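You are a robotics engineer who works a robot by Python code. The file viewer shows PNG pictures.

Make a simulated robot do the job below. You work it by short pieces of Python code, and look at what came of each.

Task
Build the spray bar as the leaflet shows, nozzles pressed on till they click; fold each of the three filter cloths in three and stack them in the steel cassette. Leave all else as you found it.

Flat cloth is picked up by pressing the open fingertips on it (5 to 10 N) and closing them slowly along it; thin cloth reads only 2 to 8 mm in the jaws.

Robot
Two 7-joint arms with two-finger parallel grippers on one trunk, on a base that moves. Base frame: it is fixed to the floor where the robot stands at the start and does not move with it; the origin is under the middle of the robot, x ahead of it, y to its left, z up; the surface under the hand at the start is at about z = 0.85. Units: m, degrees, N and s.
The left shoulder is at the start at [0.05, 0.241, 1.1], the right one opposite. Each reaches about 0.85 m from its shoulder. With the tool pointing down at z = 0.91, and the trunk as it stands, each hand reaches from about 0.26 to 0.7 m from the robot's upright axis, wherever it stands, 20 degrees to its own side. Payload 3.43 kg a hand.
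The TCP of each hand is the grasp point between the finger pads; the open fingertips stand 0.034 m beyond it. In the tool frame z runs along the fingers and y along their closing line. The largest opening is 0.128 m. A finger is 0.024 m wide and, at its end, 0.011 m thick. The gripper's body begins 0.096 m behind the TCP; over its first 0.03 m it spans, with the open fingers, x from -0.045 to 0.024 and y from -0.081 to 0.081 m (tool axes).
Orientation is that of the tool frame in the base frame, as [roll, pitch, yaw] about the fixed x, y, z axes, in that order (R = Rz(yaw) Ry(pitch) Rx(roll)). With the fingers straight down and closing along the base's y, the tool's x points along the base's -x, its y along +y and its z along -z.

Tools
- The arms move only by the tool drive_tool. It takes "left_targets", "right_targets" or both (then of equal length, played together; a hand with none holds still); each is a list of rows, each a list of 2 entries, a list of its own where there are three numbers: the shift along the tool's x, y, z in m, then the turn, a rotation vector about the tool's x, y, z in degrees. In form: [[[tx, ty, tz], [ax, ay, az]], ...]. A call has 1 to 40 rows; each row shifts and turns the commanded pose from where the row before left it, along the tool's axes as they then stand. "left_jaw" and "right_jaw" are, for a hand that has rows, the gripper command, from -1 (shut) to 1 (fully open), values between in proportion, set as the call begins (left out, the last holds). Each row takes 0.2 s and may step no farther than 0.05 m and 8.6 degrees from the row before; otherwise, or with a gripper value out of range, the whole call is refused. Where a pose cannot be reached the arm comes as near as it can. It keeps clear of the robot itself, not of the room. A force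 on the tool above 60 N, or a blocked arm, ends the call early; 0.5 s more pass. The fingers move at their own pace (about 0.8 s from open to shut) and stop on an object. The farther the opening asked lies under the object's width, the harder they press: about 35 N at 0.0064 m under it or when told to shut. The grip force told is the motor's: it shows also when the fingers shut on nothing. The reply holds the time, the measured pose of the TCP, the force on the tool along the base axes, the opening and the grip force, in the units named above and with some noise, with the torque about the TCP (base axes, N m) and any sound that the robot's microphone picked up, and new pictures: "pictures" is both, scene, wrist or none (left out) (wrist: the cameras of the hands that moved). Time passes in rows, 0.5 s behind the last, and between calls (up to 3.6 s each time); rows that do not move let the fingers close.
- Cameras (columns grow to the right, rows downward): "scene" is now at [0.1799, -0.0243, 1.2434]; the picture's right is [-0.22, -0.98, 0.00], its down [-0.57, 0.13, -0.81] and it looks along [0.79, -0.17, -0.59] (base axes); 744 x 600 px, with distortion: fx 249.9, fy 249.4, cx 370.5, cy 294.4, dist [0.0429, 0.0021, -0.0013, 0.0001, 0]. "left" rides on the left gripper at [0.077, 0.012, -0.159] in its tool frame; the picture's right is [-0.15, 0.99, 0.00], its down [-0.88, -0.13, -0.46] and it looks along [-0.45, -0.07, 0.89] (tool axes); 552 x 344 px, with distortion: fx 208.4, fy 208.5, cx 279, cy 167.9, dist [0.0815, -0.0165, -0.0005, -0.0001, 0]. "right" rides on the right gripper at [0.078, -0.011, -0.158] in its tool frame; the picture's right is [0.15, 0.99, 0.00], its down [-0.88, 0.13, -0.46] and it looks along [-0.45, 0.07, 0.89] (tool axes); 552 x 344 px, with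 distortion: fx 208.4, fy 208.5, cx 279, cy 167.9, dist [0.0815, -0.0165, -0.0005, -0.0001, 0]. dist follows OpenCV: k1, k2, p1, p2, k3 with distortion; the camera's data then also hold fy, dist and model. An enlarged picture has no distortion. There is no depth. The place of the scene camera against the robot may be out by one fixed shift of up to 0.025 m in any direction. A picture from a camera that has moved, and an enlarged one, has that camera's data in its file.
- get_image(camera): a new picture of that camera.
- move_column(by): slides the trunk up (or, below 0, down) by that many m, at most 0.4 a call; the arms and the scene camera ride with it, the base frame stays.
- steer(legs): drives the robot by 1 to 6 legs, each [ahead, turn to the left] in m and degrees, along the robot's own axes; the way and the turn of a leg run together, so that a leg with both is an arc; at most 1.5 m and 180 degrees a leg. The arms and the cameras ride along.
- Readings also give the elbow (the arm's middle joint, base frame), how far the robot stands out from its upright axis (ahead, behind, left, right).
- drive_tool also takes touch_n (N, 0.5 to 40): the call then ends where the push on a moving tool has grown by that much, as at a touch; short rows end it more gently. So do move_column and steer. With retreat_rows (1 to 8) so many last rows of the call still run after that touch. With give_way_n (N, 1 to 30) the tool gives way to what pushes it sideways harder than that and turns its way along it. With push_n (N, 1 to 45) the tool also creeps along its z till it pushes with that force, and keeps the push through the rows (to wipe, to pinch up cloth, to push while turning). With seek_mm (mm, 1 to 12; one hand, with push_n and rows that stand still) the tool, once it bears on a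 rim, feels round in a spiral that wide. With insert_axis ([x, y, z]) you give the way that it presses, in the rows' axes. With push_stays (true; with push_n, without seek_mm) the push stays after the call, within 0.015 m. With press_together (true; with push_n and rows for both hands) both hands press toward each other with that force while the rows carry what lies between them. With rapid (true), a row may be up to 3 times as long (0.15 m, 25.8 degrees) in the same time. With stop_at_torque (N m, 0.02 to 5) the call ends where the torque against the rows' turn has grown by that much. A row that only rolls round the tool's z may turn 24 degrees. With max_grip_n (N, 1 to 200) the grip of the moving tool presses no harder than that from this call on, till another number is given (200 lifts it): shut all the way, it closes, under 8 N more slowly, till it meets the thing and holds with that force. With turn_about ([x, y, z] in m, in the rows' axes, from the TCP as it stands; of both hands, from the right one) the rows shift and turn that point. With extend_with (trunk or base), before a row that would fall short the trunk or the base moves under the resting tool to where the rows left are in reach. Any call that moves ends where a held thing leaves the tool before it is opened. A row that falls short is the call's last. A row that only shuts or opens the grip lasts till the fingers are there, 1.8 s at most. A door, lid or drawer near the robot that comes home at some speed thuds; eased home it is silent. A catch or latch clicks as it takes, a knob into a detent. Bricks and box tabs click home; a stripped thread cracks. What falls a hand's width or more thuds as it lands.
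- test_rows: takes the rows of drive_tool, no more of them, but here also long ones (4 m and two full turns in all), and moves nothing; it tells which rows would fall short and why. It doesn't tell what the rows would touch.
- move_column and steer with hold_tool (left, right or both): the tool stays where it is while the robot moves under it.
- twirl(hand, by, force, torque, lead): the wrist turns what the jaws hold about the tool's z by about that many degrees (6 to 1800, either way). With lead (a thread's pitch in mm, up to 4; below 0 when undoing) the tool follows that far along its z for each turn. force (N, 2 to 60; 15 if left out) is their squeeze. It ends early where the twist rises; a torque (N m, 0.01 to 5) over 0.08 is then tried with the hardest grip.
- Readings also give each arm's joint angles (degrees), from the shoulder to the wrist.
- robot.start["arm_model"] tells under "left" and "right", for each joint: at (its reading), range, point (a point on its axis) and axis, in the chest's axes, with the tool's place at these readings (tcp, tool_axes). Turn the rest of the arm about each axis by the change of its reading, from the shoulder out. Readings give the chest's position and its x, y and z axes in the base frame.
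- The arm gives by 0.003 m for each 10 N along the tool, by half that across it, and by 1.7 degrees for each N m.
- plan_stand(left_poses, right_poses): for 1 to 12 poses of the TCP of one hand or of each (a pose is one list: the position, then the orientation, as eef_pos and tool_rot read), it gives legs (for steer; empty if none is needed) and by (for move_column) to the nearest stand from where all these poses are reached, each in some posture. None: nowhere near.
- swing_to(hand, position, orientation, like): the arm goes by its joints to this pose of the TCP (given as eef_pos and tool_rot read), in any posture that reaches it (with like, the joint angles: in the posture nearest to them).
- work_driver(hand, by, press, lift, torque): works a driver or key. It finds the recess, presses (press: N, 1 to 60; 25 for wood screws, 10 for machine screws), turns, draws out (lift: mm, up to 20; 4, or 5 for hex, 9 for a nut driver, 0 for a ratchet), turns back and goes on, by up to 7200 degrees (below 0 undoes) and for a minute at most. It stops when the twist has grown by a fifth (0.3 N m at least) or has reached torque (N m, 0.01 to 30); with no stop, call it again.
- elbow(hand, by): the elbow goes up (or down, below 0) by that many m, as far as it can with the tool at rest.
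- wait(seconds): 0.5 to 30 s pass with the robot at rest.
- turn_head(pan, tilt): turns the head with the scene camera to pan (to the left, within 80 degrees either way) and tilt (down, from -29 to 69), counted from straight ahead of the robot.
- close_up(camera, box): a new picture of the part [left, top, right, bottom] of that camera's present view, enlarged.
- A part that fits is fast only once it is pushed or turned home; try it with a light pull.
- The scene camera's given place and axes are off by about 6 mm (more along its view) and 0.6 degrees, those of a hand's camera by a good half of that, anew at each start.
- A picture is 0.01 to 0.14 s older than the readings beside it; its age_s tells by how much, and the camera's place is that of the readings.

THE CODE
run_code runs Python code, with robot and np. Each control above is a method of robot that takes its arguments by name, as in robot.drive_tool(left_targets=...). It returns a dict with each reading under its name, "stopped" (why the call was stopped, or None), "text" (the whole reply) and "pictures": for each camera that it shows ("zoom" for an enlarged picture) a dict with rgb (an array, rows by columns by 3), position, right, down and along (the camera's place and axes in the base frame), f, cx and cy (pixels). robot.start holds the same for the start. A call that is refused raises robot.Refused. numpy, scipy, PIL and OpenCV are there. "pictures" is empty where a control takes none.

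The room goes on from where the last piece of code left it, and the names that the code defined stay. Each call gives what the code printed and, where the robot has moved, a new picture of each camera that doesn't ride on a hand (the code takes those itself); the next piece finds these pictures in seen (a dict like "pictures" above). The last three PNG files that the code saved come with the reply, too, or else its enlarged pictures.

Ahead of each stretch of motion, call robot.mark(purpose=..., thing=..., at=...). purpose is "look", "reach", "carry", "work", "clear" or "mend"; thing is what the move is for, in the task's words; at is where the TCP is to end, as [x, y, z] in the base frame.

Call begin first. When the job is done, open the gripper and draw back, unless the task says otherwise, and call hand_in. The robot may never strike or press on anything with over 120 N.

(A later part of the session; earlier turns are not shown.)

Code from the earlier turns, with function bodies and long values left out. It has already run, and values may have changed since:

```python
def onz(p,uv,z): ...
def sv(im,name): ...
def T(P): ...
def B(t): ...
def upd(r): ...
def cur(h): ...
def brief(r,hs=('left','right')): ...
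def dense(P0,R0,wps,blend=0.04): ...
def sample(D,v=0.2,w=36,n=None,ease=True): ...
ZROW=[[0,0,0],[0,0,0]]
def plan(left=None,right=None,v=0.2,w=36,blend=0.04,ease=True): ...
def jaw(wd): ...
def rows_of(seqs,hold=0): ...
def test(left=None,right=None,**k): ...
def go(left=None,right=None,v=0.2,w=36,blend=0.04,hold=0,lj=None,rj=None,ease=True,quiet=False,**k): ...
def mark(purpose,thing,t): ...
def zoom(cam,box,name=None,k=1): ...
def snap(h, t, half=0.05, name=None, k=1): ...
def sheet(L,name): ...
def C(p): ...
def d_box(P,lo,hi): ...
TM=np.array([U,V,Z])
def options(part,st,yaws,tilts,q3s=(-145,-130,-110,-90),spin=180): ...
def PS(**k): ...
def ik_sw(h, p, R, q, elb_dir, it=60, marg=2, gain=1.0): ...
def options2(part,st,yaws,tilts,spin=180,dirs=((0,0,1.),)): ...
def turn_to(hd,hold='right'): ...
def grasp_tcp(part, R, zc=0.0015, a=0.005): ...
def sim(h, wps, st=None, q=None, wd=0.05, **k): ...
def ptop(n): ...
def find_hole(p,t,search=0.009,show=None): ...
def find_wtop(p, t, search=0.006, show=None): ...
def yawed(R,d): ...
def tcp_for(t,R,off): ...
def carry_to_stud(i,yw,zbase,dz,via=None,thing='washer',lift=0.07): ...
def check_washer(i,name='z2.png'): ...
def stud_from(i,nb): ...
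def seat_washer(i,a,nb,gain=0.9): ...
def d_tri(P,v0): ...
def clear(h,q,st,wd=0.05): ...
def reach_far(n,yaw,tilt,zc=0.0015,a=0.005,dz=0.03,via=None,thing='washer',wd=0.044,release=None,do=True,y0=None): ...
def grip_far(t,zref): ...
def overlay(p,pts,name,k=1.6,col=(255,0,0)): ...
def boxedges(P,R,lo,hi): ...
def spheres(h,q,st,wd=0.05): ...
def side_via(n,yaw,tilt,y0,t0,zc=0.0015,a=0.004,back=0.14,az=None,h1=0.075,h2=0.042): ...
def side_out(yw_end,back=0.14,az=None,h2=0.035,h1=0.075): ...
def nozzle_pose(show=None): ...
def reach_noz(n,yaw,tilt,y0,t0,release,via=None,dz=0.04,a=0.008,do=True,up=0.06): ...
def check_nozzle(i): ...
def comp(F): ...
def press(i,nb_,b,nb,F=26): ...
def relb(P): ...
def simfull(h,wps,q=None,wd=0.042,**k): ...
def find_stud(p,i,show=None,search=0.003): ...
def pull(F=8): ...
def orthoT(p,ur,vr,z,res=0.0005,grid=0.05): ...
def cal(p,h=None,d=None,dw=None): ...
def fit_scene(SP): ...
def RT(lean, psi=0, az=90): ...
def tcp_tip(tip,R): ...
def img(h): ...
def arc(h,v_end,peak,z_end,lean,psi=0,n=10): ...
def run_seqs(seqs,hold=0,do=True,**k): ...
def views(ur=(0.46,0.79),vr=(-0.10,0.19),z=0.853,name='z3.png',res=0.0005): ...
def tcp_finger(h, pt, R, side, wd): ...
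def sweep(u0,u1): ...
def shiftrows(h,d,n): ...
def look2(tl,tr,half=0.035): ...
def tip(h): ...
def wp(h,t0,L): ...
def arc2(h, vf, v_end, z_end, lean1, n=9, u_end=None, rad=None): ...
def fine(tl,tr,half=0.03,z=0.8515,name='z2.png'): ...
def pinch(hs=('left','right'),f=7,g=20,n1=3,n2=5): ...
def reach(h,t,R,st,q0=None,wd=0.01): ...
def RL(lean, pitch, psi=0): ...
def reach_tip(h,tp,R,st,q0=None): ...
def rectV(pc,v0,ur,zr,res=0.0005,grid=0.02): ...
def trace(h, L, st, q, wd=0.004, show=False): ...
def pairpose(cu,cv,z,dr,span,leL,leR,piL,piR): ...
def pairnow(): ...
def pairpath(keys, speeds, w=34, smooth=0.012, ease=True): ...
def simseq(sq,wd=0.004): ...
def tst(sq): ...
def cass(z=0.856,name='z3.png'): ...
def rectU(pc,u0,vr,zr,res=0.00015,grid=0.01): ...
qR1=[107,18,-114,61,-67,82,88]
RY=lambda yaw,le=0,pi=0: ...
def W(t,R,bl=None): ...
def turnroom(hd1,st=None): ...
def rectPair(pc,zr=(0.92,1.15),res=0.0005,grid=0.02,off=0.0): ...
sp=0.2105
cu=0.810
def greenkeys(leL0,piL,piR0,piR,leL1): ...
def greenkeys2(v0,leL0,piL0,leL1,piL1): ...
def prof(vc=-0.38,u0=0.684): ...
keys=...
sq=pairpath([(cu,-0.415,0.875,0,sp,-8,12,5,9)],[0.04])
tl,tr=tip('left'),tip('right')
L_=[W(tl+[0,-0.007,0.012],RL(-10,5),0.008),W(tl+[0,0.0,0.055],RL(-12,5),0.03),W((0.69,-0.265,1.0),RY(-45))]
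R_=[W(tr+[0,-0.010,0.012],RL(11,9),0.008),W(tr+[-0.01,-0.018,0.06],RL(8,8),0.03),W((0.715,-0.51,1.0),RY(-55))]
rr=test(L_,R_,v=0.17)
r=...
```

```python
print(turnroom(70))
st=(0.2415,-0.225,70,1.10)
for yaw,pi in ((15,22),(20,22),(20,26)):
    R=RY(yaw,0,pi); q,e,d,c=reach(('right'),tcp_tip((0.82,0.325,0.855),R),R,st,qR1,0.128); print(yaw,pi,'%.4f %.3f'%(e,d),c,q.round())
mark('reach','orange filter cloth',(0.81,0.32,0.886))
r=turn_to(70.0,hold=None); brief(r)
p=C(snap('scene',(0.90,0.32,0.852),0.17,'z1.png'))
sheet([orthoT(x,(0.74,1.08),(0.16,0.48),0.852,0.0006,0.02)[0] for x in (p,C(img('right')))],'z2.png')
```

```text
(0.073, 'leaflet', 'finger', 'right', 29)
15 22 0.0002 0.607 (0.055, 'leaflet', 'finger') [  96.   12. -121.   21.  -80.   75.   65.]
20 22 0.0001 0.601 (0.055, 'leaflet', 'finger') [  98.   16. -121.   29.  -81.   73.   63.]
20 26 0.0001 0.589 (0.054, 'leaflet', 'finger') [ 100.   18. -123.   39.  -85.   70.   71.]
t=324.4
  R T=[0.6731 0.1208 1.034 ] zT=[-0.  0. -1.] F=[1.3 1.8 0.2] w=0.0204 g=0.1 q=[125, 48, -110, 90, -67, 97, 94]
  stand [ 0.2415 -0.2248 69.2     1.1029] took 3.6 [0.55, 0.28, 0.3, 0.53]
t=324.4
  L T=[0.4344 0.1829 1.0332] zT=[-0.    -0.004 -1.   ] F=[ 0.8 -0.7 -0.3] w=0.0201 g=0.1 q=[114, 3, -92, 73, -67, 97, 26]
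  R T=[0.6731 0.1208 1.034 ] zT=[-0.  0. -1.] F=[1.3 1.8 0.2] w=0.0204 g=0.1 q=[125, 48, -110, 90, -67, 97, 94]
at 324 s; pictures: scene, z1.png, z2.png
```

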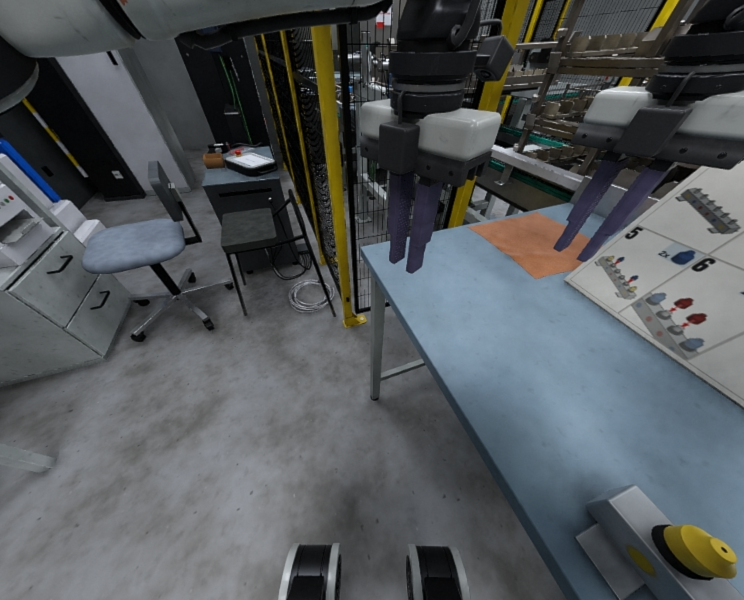

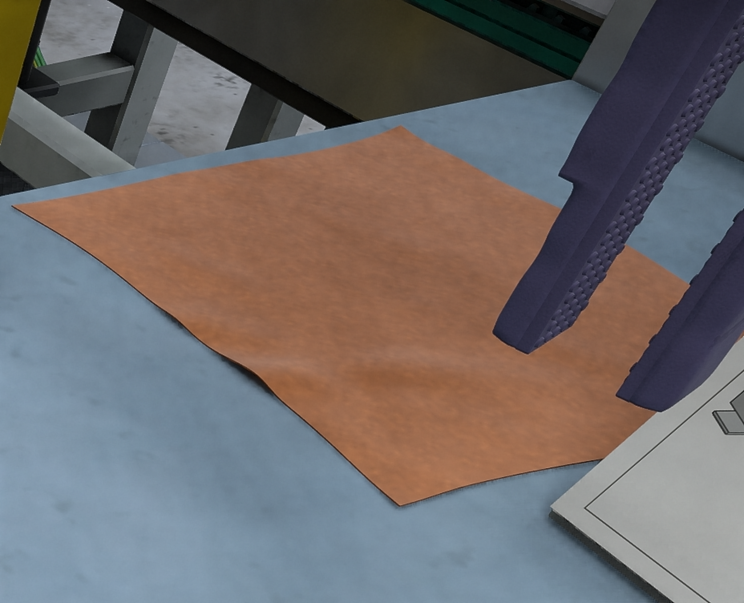

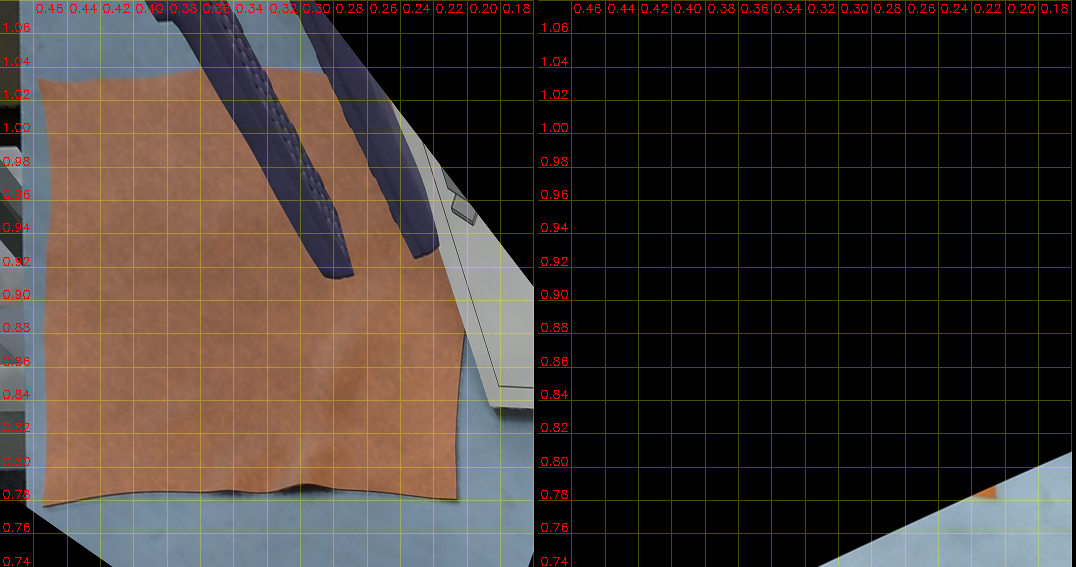

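```python
def Wc(c,R,bl=None):
    t=np.array(c)-TM@(R@np.array([-0.010,0,0])); return W(t,R,bl)
Ra=RY(10,0,28); c0=np.array([0.810,0.318,0.8555])
R_=[Wc(c0+[-0.015,-0.02,0.05],Ra,0.03),Wc(c0,Ra)]
L_=[W((0.355,0.20,0.97),RY(10))]
def dragpath(z): return [Wc((c0[0]-0.287*f,c0[1]-0.006*f,z),RY(10,0,28-21*min(1,f*1.15)),0.0) for f in np.linspace(0.1,1,10)]
test(L_,R_,v=0.17); simseq(plan(L_,R_,v=0.17),0.128)
sqa=plan(L_,R_,v=0.17); P1,R1=sqa['right'][-1]
sqd=sample(dense(P1,R1,[(B(x[0]),x[1],0.0) for x in dragpath(0.852)]),0.11,36)
full={'right':sqa['right']+sqd,'left':sqa['left']+[sqa['left'][-1]]*len(sqd)}
print(len(full['right']),tst(full))
```

```text
every row is in reach
left rows 10 room to leaflet (0.382, 'finger', [0.43, 0.184, 1.032]) err 0.0002 [111, 19, -92, 91, -70, 95, 13]
right rows 10 room to leaflet (0.046, 'finger', [0.793, 0.303, 0.922]) err 0.0002 [97, 13, -120, 31, -90, 75, 79]
24 every row is in reach
at 324 s; pictures: scene
```

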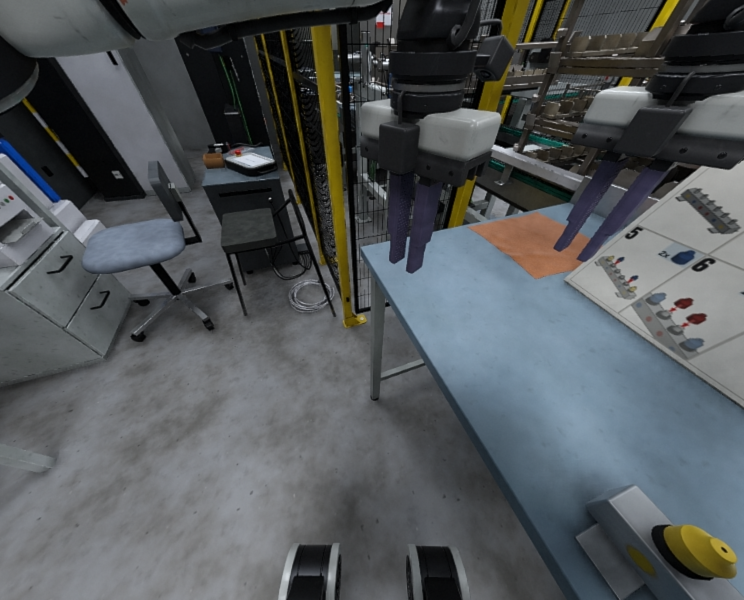

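```python
mark('reach','orange filter cloth',R_[-1][0])
r=go(left=L_,right=R_,v=0.17,rj=0.128,lj=0.044)
p=C(snap('scene',(0.82,0.32,0.87),0.11,'z1.png')); pr_=C(img('right'))
sheet([pr_['rgb'],orthoT(pr_,(0.74,0.94),(0.16,0.48),0.852,0.0006,0.02)[0]],'z2.png'); print(tip('right'),T(cur('right')[1][:,1]))
```

```text
t=326.8
  L T=[0.3549 0.1995 1.0038] zT=[ 0.002  0.    -1.   ] F=[1.5 0.3 1.6] w=0.0441 g=0.1 q=[110, 19, -91, 91, -70, 95, 14]
  R T=[0.8029 0.3171 0.8902] zT=[ 0.46   0.079 -0.885] F=[ 0.4 -0.7  0.3] w=0.1281 g=0.0 q=[96, 13, -118, 31, -92, 76, 79]
  left joints allow a turn about the tool's z of: [180.0, -190.0]
  right joints allow a turn about the tool's z of: [90.0, -250.0]
[0.8186 0.3198 0.8601] [ 0.1728 -0.9849  0.0015]
at 327 s; pictures: scene, z1.png, z2.png
```

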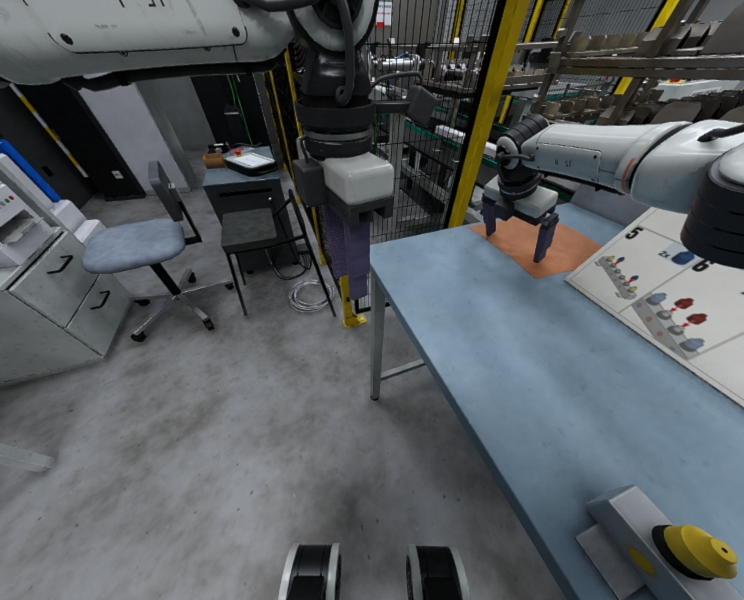

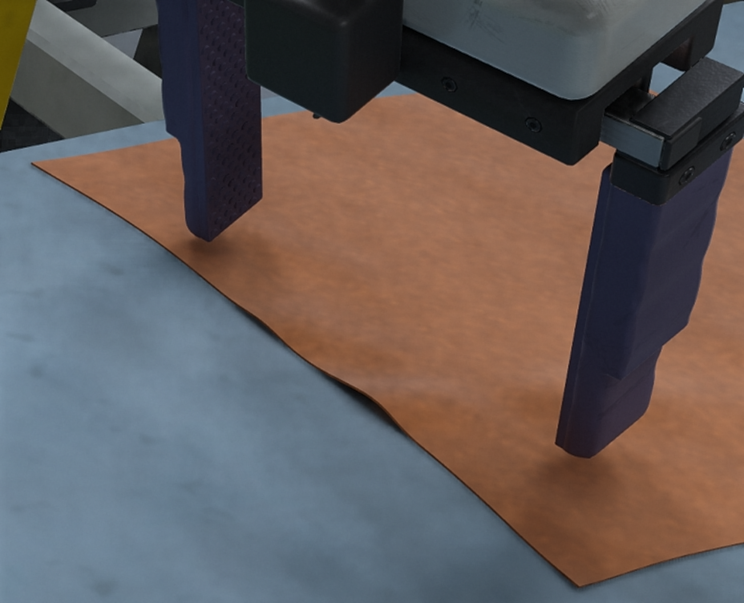

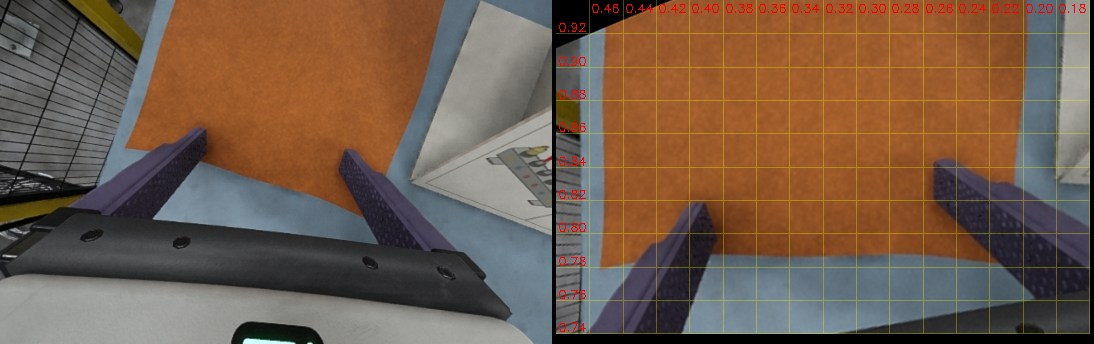

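```python
mark('work','orange filter cloth',dragpath(0.852)[-1][0])
r=upd(robot.drive_tool(right_targets=[ZROW]*3,push_n=5)); brief(r,['right'])
P,R=cur('right'); cc=tip('right')+TM@(R@np.array([-0.010,0,0])); print('contact',cc)
if r['right_wrist_force'][2]>3:
    c0=cc.copy()
    sqd=sample(dense(P,R,[(B(x[0]),x[1],0.0) for x in dragpath(cc[2])]),0.11,36)
    r=upd(robot.drive_tool(**rows_of({'right':sqd}),push_n=5)); brief(r,['right'])
p=C(snap('scene',(0.62,0.32,0.852),0.17,'z1.png')); pr_=C(img('right'))
sheet([orthoT(x,(0.44,0.82),(0.16,0.48),0.852,0.0006,0.02)[0] for x in (p,pr_)],'z2.png')
```

```text
t=327.7
  R T=[0.8053 0.3178 0.887 ] zT=[ 0.462  0.082 -0.883] F=[0.2 0.1 2.7] w=0.1281 g=0.1 q=[96, 13, -118, 30, -92, 75, 78]
  right joints allow a turn about the tool's z of: [90.0, -250.0]
contact [0.8124 0.319  0.8523]
at 328 s; pictures: scene, z1.png, z2.png
```

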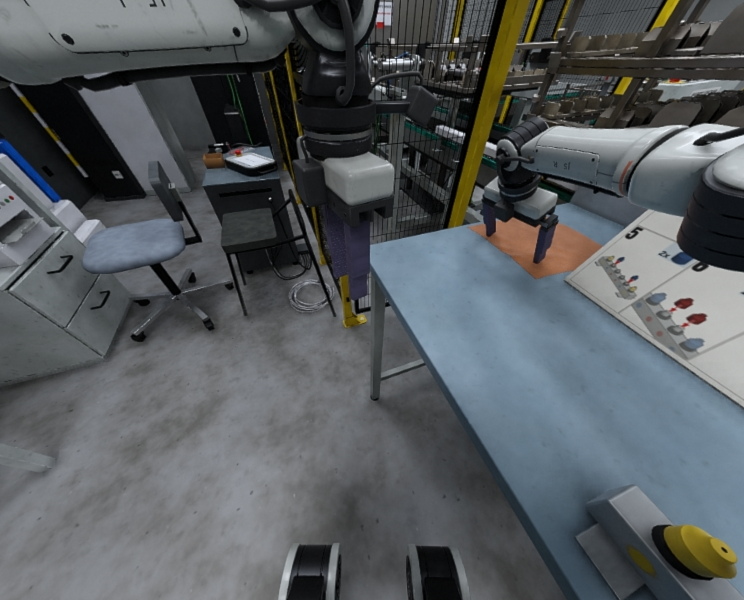

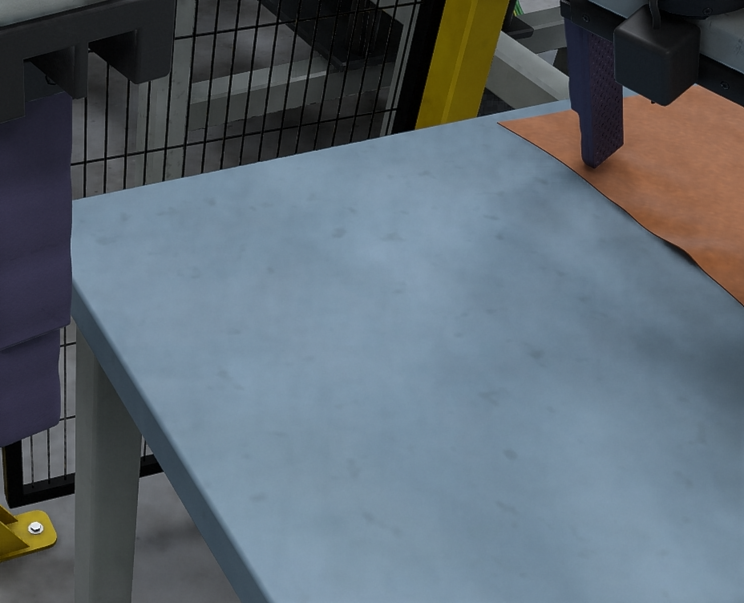

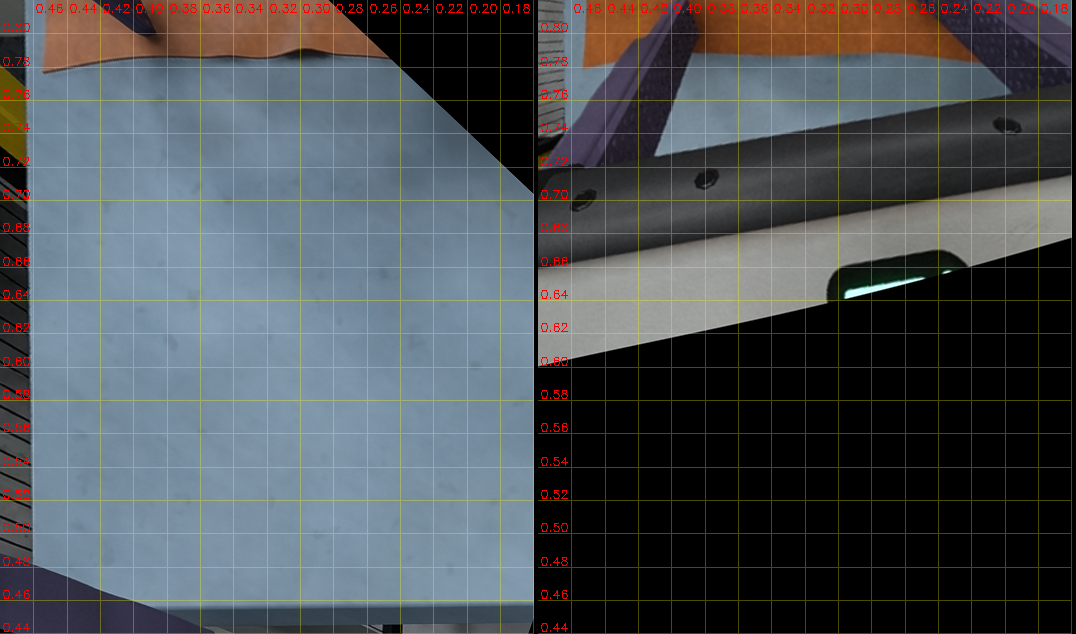

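```python
c0=cc.copy()
sqd=sample(dense(P,R,[(B(x[0]),x[1],0.0) for x in dragpath(cc[2])]),0.11,36)
rows=rows_of({'right':sqd})['right_targets']
r=upd(robot.drive_tool(right_targets=[ZROW]*2+rows,push_n=6)); brief(r,['right'])
p=C(snap('scene',(0.62,0.32,0.852),0.17,'z1.png')); pr_=C(img('right'))
sheet([orthoT(x,(0.44,0.82),(0.16,0.48),0.852,0.0006,0.02)[0] for x in (p,pr_)],'z2.png')
```

```text
t=331.3
  R T=[0.5372 0.3145 0.8863] zT=[ 0.122  0.023 -0.992] F=[ 3.7  0.2 11. ] w=0.1281 g=0.0 q=[99, 4, -106, 48, -80, 86, 102]
  right joints allow a turn about the tool's z of: [70.0, -270.0]
at 331 s; pictures: scene, z1.png, z2.png
```

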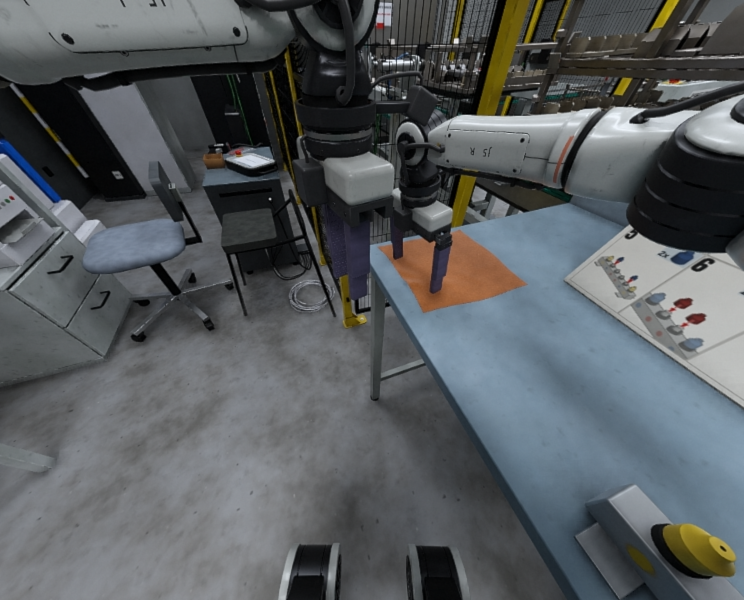

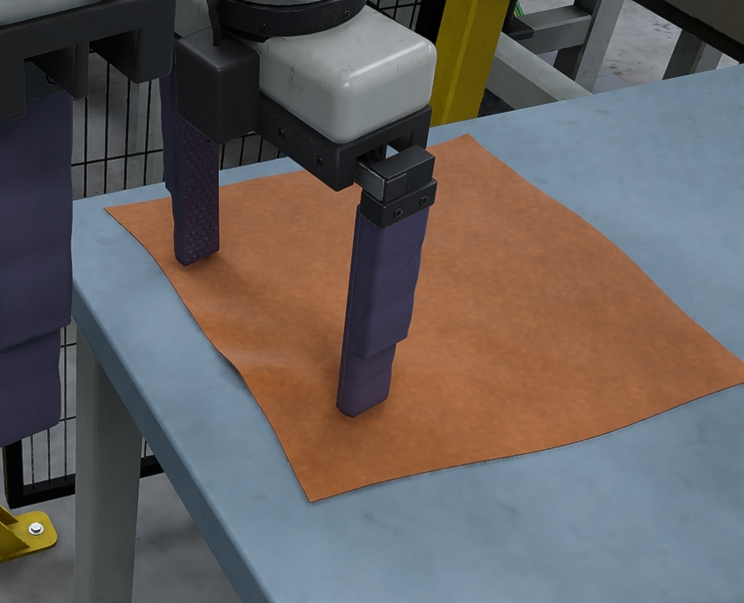

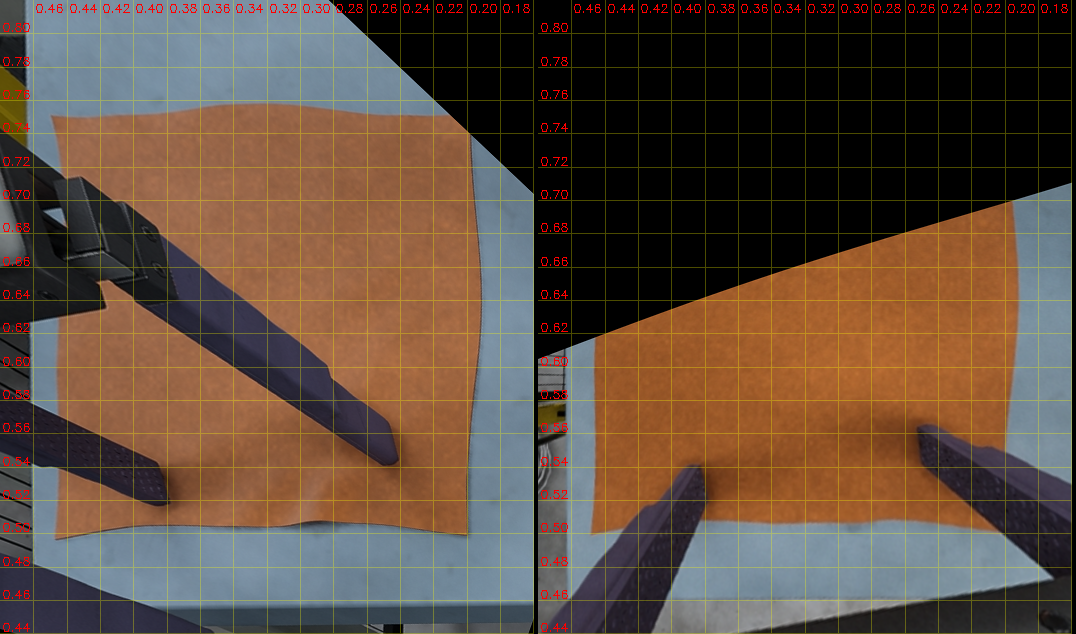

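```python
RLg,RRg=RL(0,5),RL(0,8)
tl=np.array([0.526,0.283,0.8545]); tr=np.array([0.734,0.280,0.855])
t0=tip('right'); Rn=cur('right')[1]
R_=[W(t0+[0.002,0,0.035],Rn,0.02),W(tr+[-0.012,0,0.035],RRg,0.025),W(tr,RRg)]
L_=[W((0.36,0.205,0.955),RY(8),0.02),W(tl+[-0.015,-0.008,0.04],RLg,0.025),W(tl,RLg)]
rr=test(L_,R_,v=0.16)
if 'every row' in rr['text']:
    mark('reach','orange filter cloth',L_[-1][0])
    r=upd(robot.drive_tool(right_targets=shiftrows('right',np.array([0,0,0.010]),1)))
    R_=[W(t0+[0.004,0,0.035],Rn,0.015),W(tr+[-0.012,0,0.035],RRg,0.025),W(tr,RRg)]
    r=go(left=L_,right=R_,v=0.16,lj=0.044,rj=0.044)
    print(tip('left'),tip('right'))
    ps=views((0.46,0.79),(0.17,0.47),0.852,'z3.png')
```

```text
every row is in reach
t=334.1
  L T=[0.5223 0.2832 0.8879] zT=[ 0.085 -0.002 -0.996] F=[ 0.4 -0.2  0.4] w=0.0441 g=0.0 q=[94, -17, -96, 27, -80, 86, -25]
  R T=[0.7295 0.2802 0.8892] zT=[ 0.139  0.    -0.99 ] F=[ 1.2  0.1 -0.1] w=0.0441 g=0.0 q=[98, 21, -108, 42, -82, 86, 90]
  left joints allow a turn about the tool's z of: [140.0, -190.0]
  right joints allow a turn about the tool's z of: [80.0, -260.0]
[0.5252 0.2831 0.854 ] [0.7343 0.2802 0.8555]
at 334 s; pictures: scene, z3.png
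```

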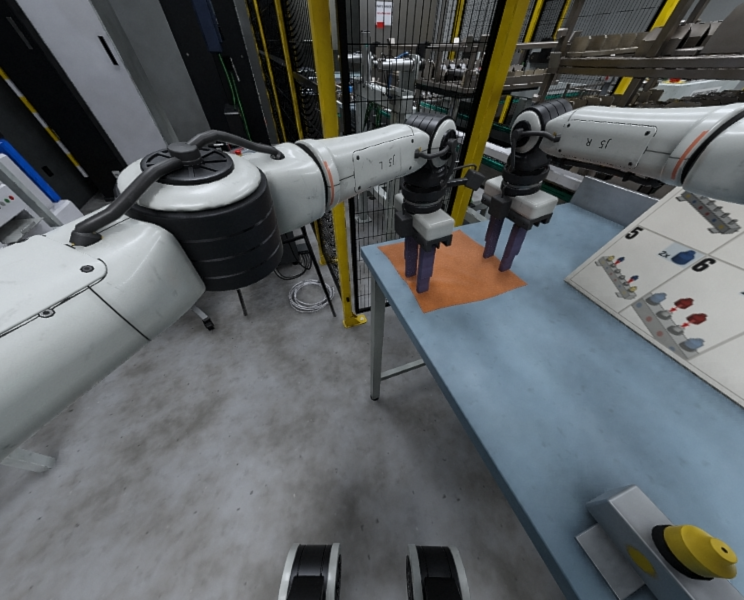

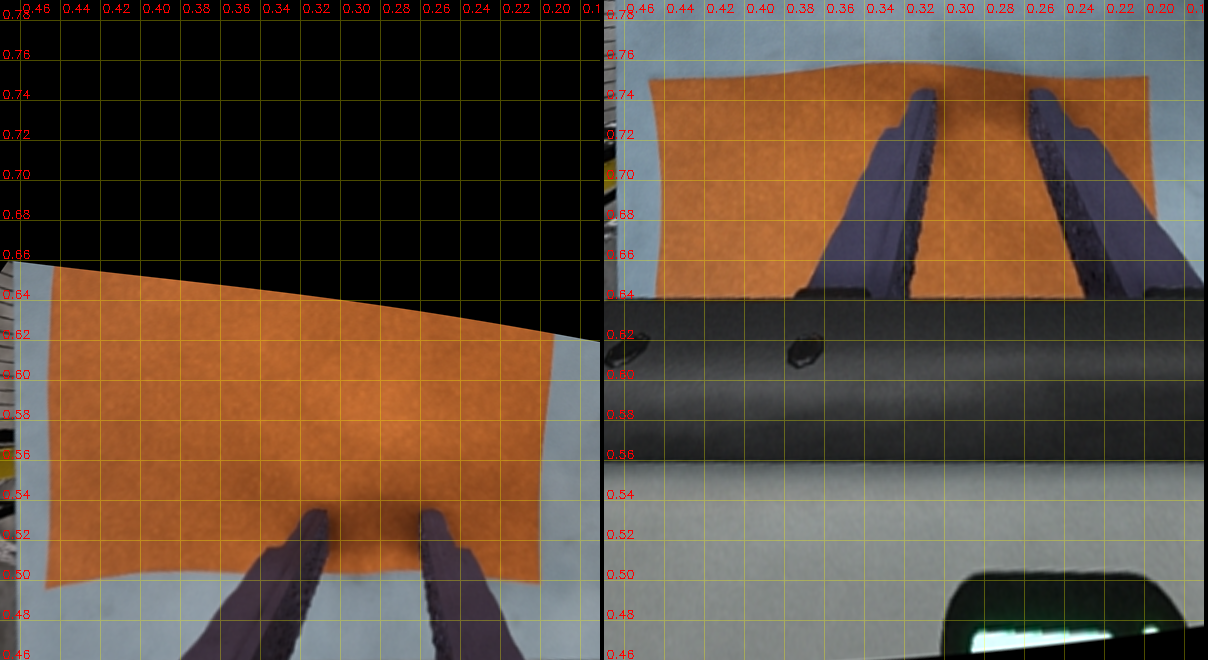

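```python
r=pinch(g=20,n1=3,n2=6)
p=C(snap('scene',(0.63,0.30,0.86),0.15,'z1.png'))
ps=views((0.46,0.79),(0.17,0.47),0.852,'z3.png')
```

```text
t=334.8
  L T=[0.5229 0.283  0.8865] zT=[ 0.085  0.002 -0.996] F=[0.7 0.1 7.2] w=0.0441 g=0.1 q=[94, -18, -96, 27, -80, 86, -26]
  R T=[0.7304 0.2803 0.8864] zT=[ 0.141  0.002 -0.99 ] F=[ 1.1 -0.5  7.5] w=0.0441 g=1.0 q=[98, 20, -108, 42, -82, 85, 90]
  left joints allow a turn about the tool's z of: [140.0, -190.0]
  right joints allow a turn about the tool's z of: [80.0, -260.0]
t=338.2
  L T=[0.5228 0.2825 0.8865] zT=[ 0.089  0.002 -0.996] F=[ 1.  -0.   6.7] w=0.0099 g=19.0 q=[94, -17, -96, 28, -80, 85, -25]
  R T=[0.7304 0.2807 0.8864] zT=[ 0.137  0.004 -0.991] F=[0.8 0.1 7.2] w=0.0021 g=21.2 q=[98, 21, -108, 42, -82, 85, 90]
  left joints allow a turn about the tool's z of: [140.0, -190.0]
  right joints allow a turn about the tool's z of: [80.0, -260.0]
at 338 s; pictures: scene, z1.png, z3.png
```

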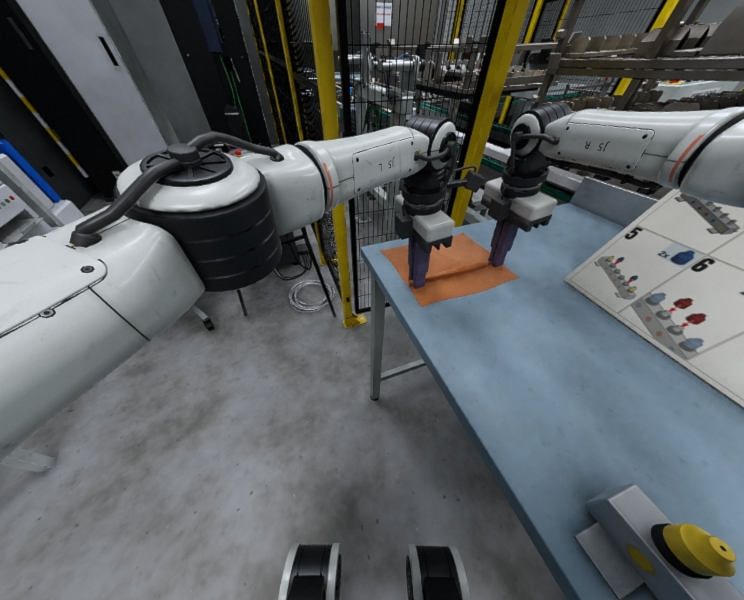

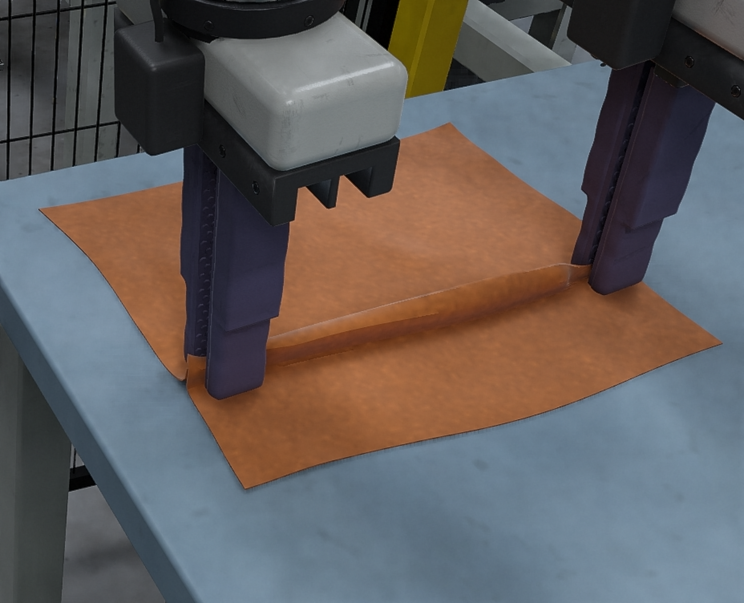

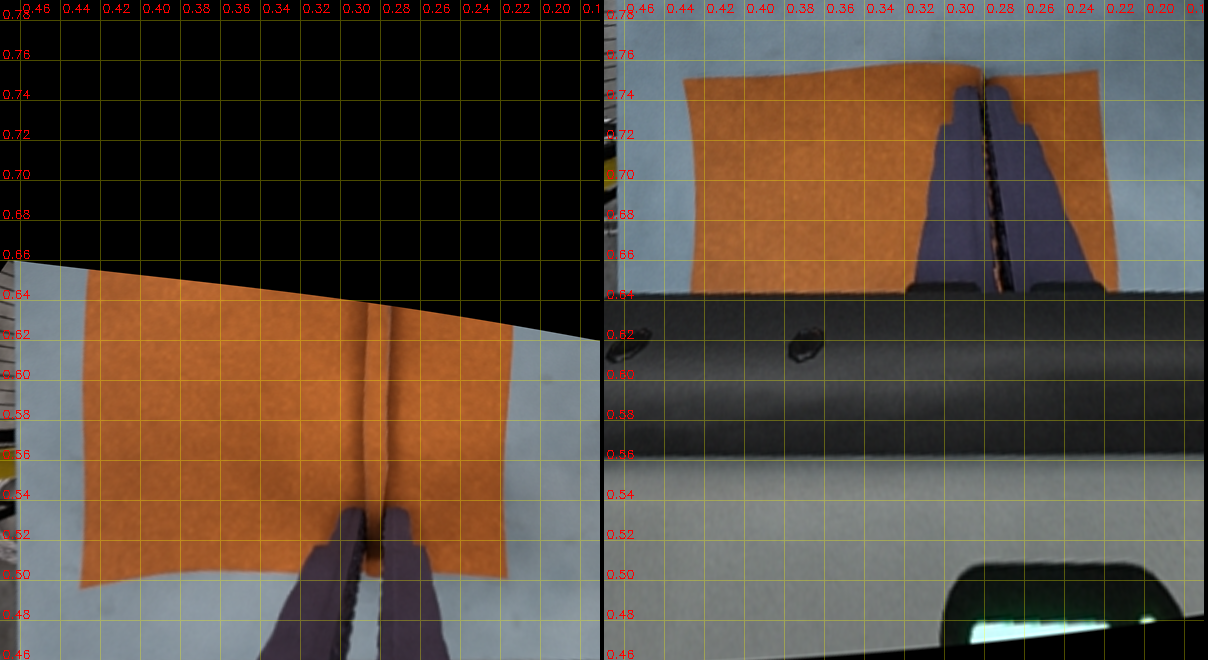

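```python
k0=pairnow(); print(k0.round(4))
sp=k0[4]+0.002
keys=[(0.622,0.262,0.96,k0[3],sp,0,0,5,8),(0.56,0.11,1.122,15,sp,0,0,5,8)]
sq=pairpath(keys,[0.12,0.17]); simseq(sq)
mark('carry','orange filter cloth',T(sq['left'][-1][0]))
a=rows_of(sq); t=robot.test_rows(**a)['text']; print(t)
if 'every row' in t:
    r=upd(robot.drive_tool(left_targets=[ZROW]*2+a['left_targets'],right_targets=[ZROW]*2+a['right_targets'],left_jaw=-1,right_jaw=-1,max_grip_n=200)); brief(r)
    p=C(zoom('scene',[380,110,660,370],'z1.png')); sheet([rectPair(p),img('left')['rgb']],'z2.png')
```

```text
[ 0.6304  0.2817  0.8527 -0.4841  0.2093  0.143   0.2803  5.099   7.8976]
left rows 14 room to leaflet (0.293, 'cam', [0.522, 0.281, 0.897]) err 0.0001 [125, -4, -78, 70, -61, 104, 28]
right rows 14 room to leaflet (0.113, 'finger', [0.73, 0.279, 0.897]) err 0.0001 [129, 36, -98, 76, -71, 113, 94]
every row is in reach
t=341.9
  L T=[0.456  0.0827 1.1526] zT=[ 0.081  0.016 -0.997] F=[ 1.   0.9 -0.7] w=0.0087 g=32.7 q=[125, -4, -78, 70, -61, 104, 28]
  R T=[0.6565 0.136  1.1508] zT=[ 0.14  0.03 -0.99] F=[ 0.9  0.8 -1.6] w=0.0021 g=35.2 q=[137, 35, -111, 77, -64, 107, 92]
  left joints allow a turn about the tool's z of: [200.0, -170.0]
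  right joints allow a turn about the tool's z of: [90.0, -260.0]
at 342 s; pictures: scene, z1.png, z2.png
```

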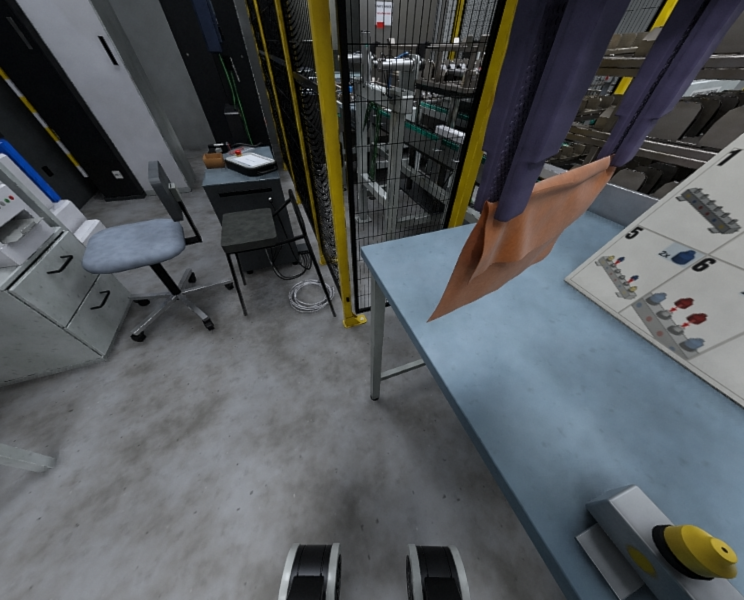

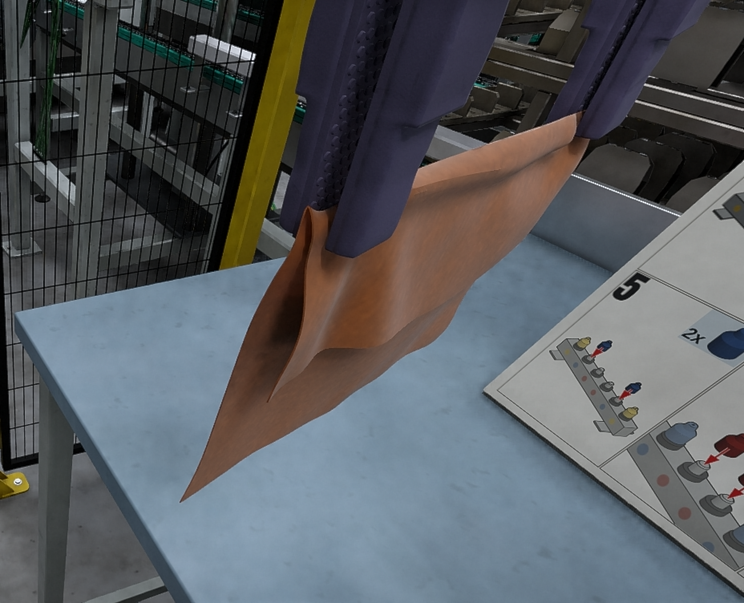

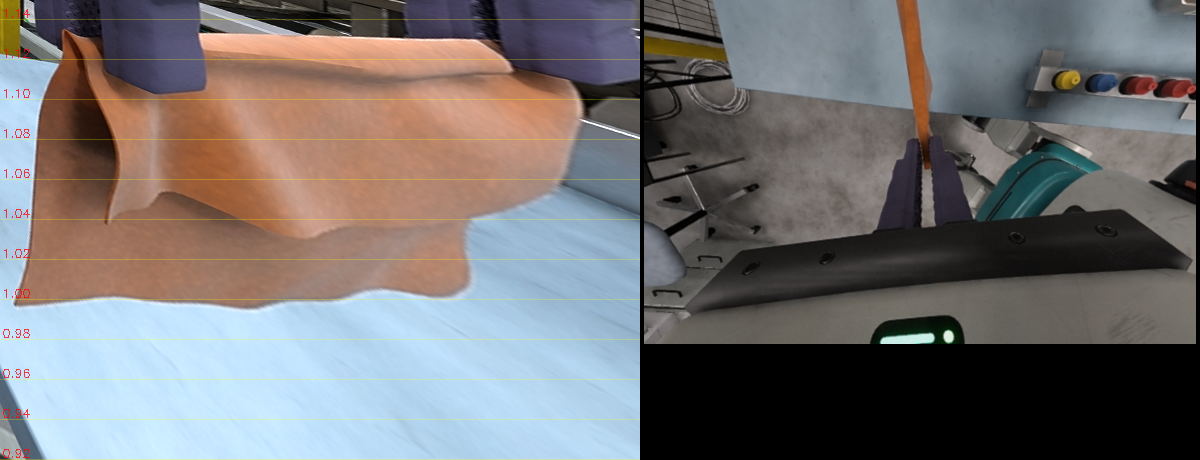

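```python
print(turnroom(-2))
mark('carry','orange filter cloth',(0.6,-0.3,1.15))
r=turn_to(-2.0,hold=None); brief(r)
p=C(zoom('scene',[380,110,660,370],'z1.png')); sv(rectPair(p),'z2.png'); print(pairnow().round(4))
t=tip('right'); c=snap('right',t+[0,0,-0.02],0.05); t2=tip('left'); b=snap('left',t2+[0.02,-0.03,-0.02],0.06)
sheet([b['rgb'],c['rgb']],'z3.png')
```

```text
(0.131, 'leaflet', 'finger', 'right', 25)
t=346.1
  R T=[ 0.7201 -0.4961  1.1515] zT=[ 0.075 -0.122 -0.99 ] F=[ 1.3  0.1 -1.3] w=0.0021 g=34.9 q=[137, 35, -111, 77, -64, 107, 92]
  stand [ 0.2415 -0.225  -1.2     1.1027] took 4.2 [0.55, 0.28, 0.3, 0.48]
t=346.1
  L T=[ 0.6032 -0.325   1.1523] zT=[ 0.042 -0.071 -0.997] F=[ 0.3 -1.4  1.1] w=0.0087 g=31.8 q=[125, -4, -78, 70, -61, 104, 27]
  R T=[ 0.7201 -0.4961  1.1515] zT=[ 0.075 -0.122 -0.99 ] F=[ 1.3  0.1 -1.3] w=0.0021 g=34.9 q=[137, 35, -111, 77, -64, 107, 92]
[  0.6636  -0.4138   1.1181 -55.6663   0.2093  -0.311   -0.3906   4.6993   8.2005]
at 347 s; pictures: scene, z1.png, z2.png, z3.png
```

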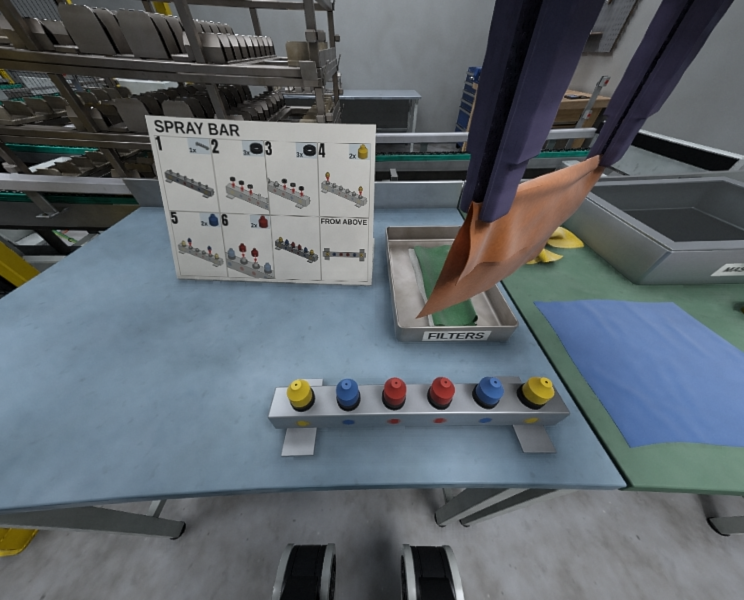

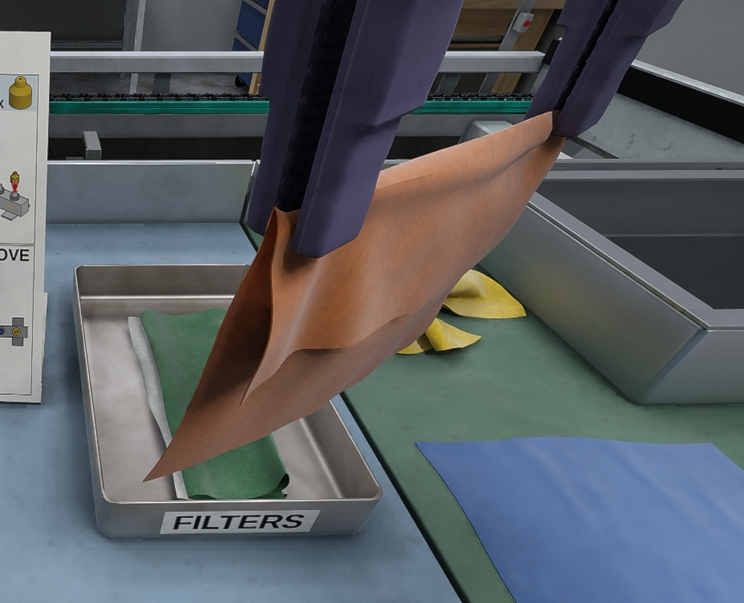

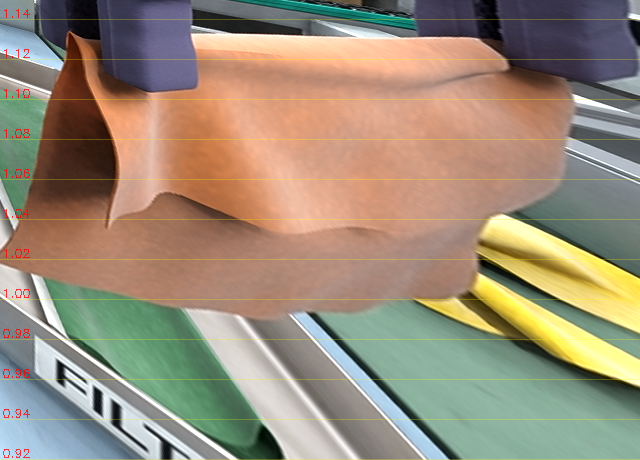

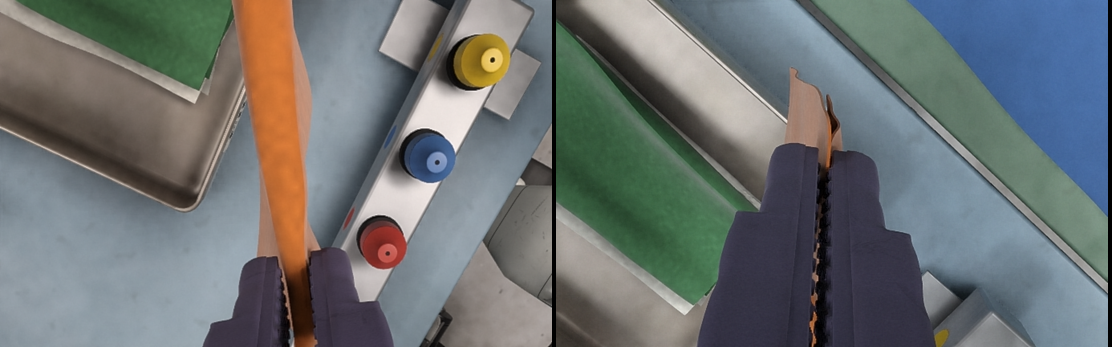

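```python
p=C(zoom('scene',[380,110,660,370],'z1.png')); sv(rectPair(p),'z2.png')
t=tip('right'); c=snap('right',t+[0,0,-0.02],0.05); t2=tip('left'); b=snap('left',t2+[0.02,-0.03,-0.02],0.06)
sheet([b['rgb'],c['rgb']],'z3.png')
```

```text
at 347 s; pictures: z1.png, z2.png, z3.png
```

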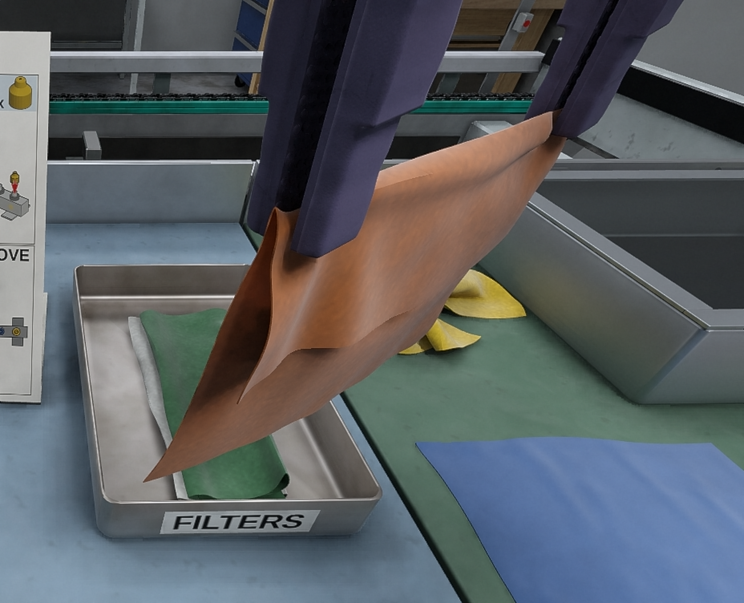

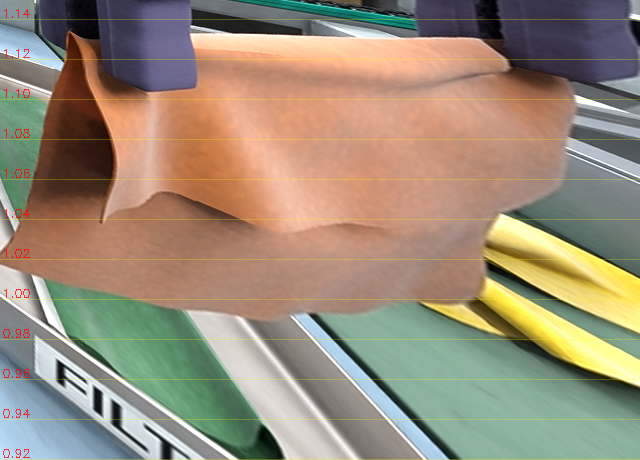

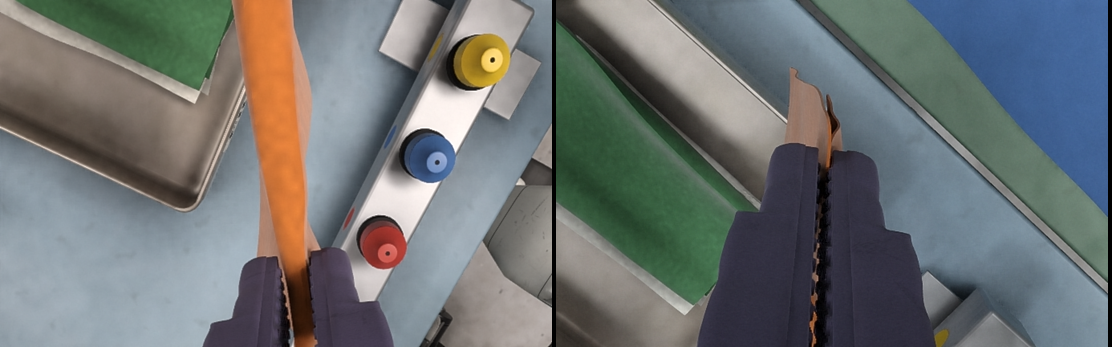

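```python
k=pairnow(); d=np.array([np.cos(np.radians(k[3])),np.sin(np.radians(k[3])),0]); nn=np.array([-d[1],d[0],0]); cen=np.array([k[0],k[1],0])
def loc(P): t=T(P)-cen; return np.round([t@d,t@nn,t[2]],4)
for nm,cam,uv in (('near bottom',p,(143,483)),('near top',p,(274,208)),('A near corner',p,(238,403)),('far bottom',C(c),(237,70)),('far A',C(c),(274,96))):
    print(nm,[loc(onz(cam,uv,z)).tolist() for z in ((1.13,1.125) if 'top' in nm else (1.06,1.05,1.04) if 'A' in nm else (0.99,0.975,0.96))])
```

```text
near bottom [[-0.1442, 0.0159, 0.99], [-0.1341, 0.0243, 0.975], [-0.1239, 0.0326, 0.96]]
near top [[-0.1171, 0.0055, 1.13], [-0.1068, 0.0121, 1.125]]
A near corner [[-0.1318, -0.0134, 1.06], [-0.1213, -0.0072, 1.05], [-0.1107, -0.001, 1.04]]
far bottom [[0.1211, 0.012, 0.99], [0.1196, 0.0121, 0.975], [0.1181, 0.0122, 0.96]]
far A [[0.1219, -0.0012, 1.06], [0.1206, -0.0016, 1.05], [0.1194, -0.002, 1.04]]
at 347 s; pictures: none, as the robot has not moved
```

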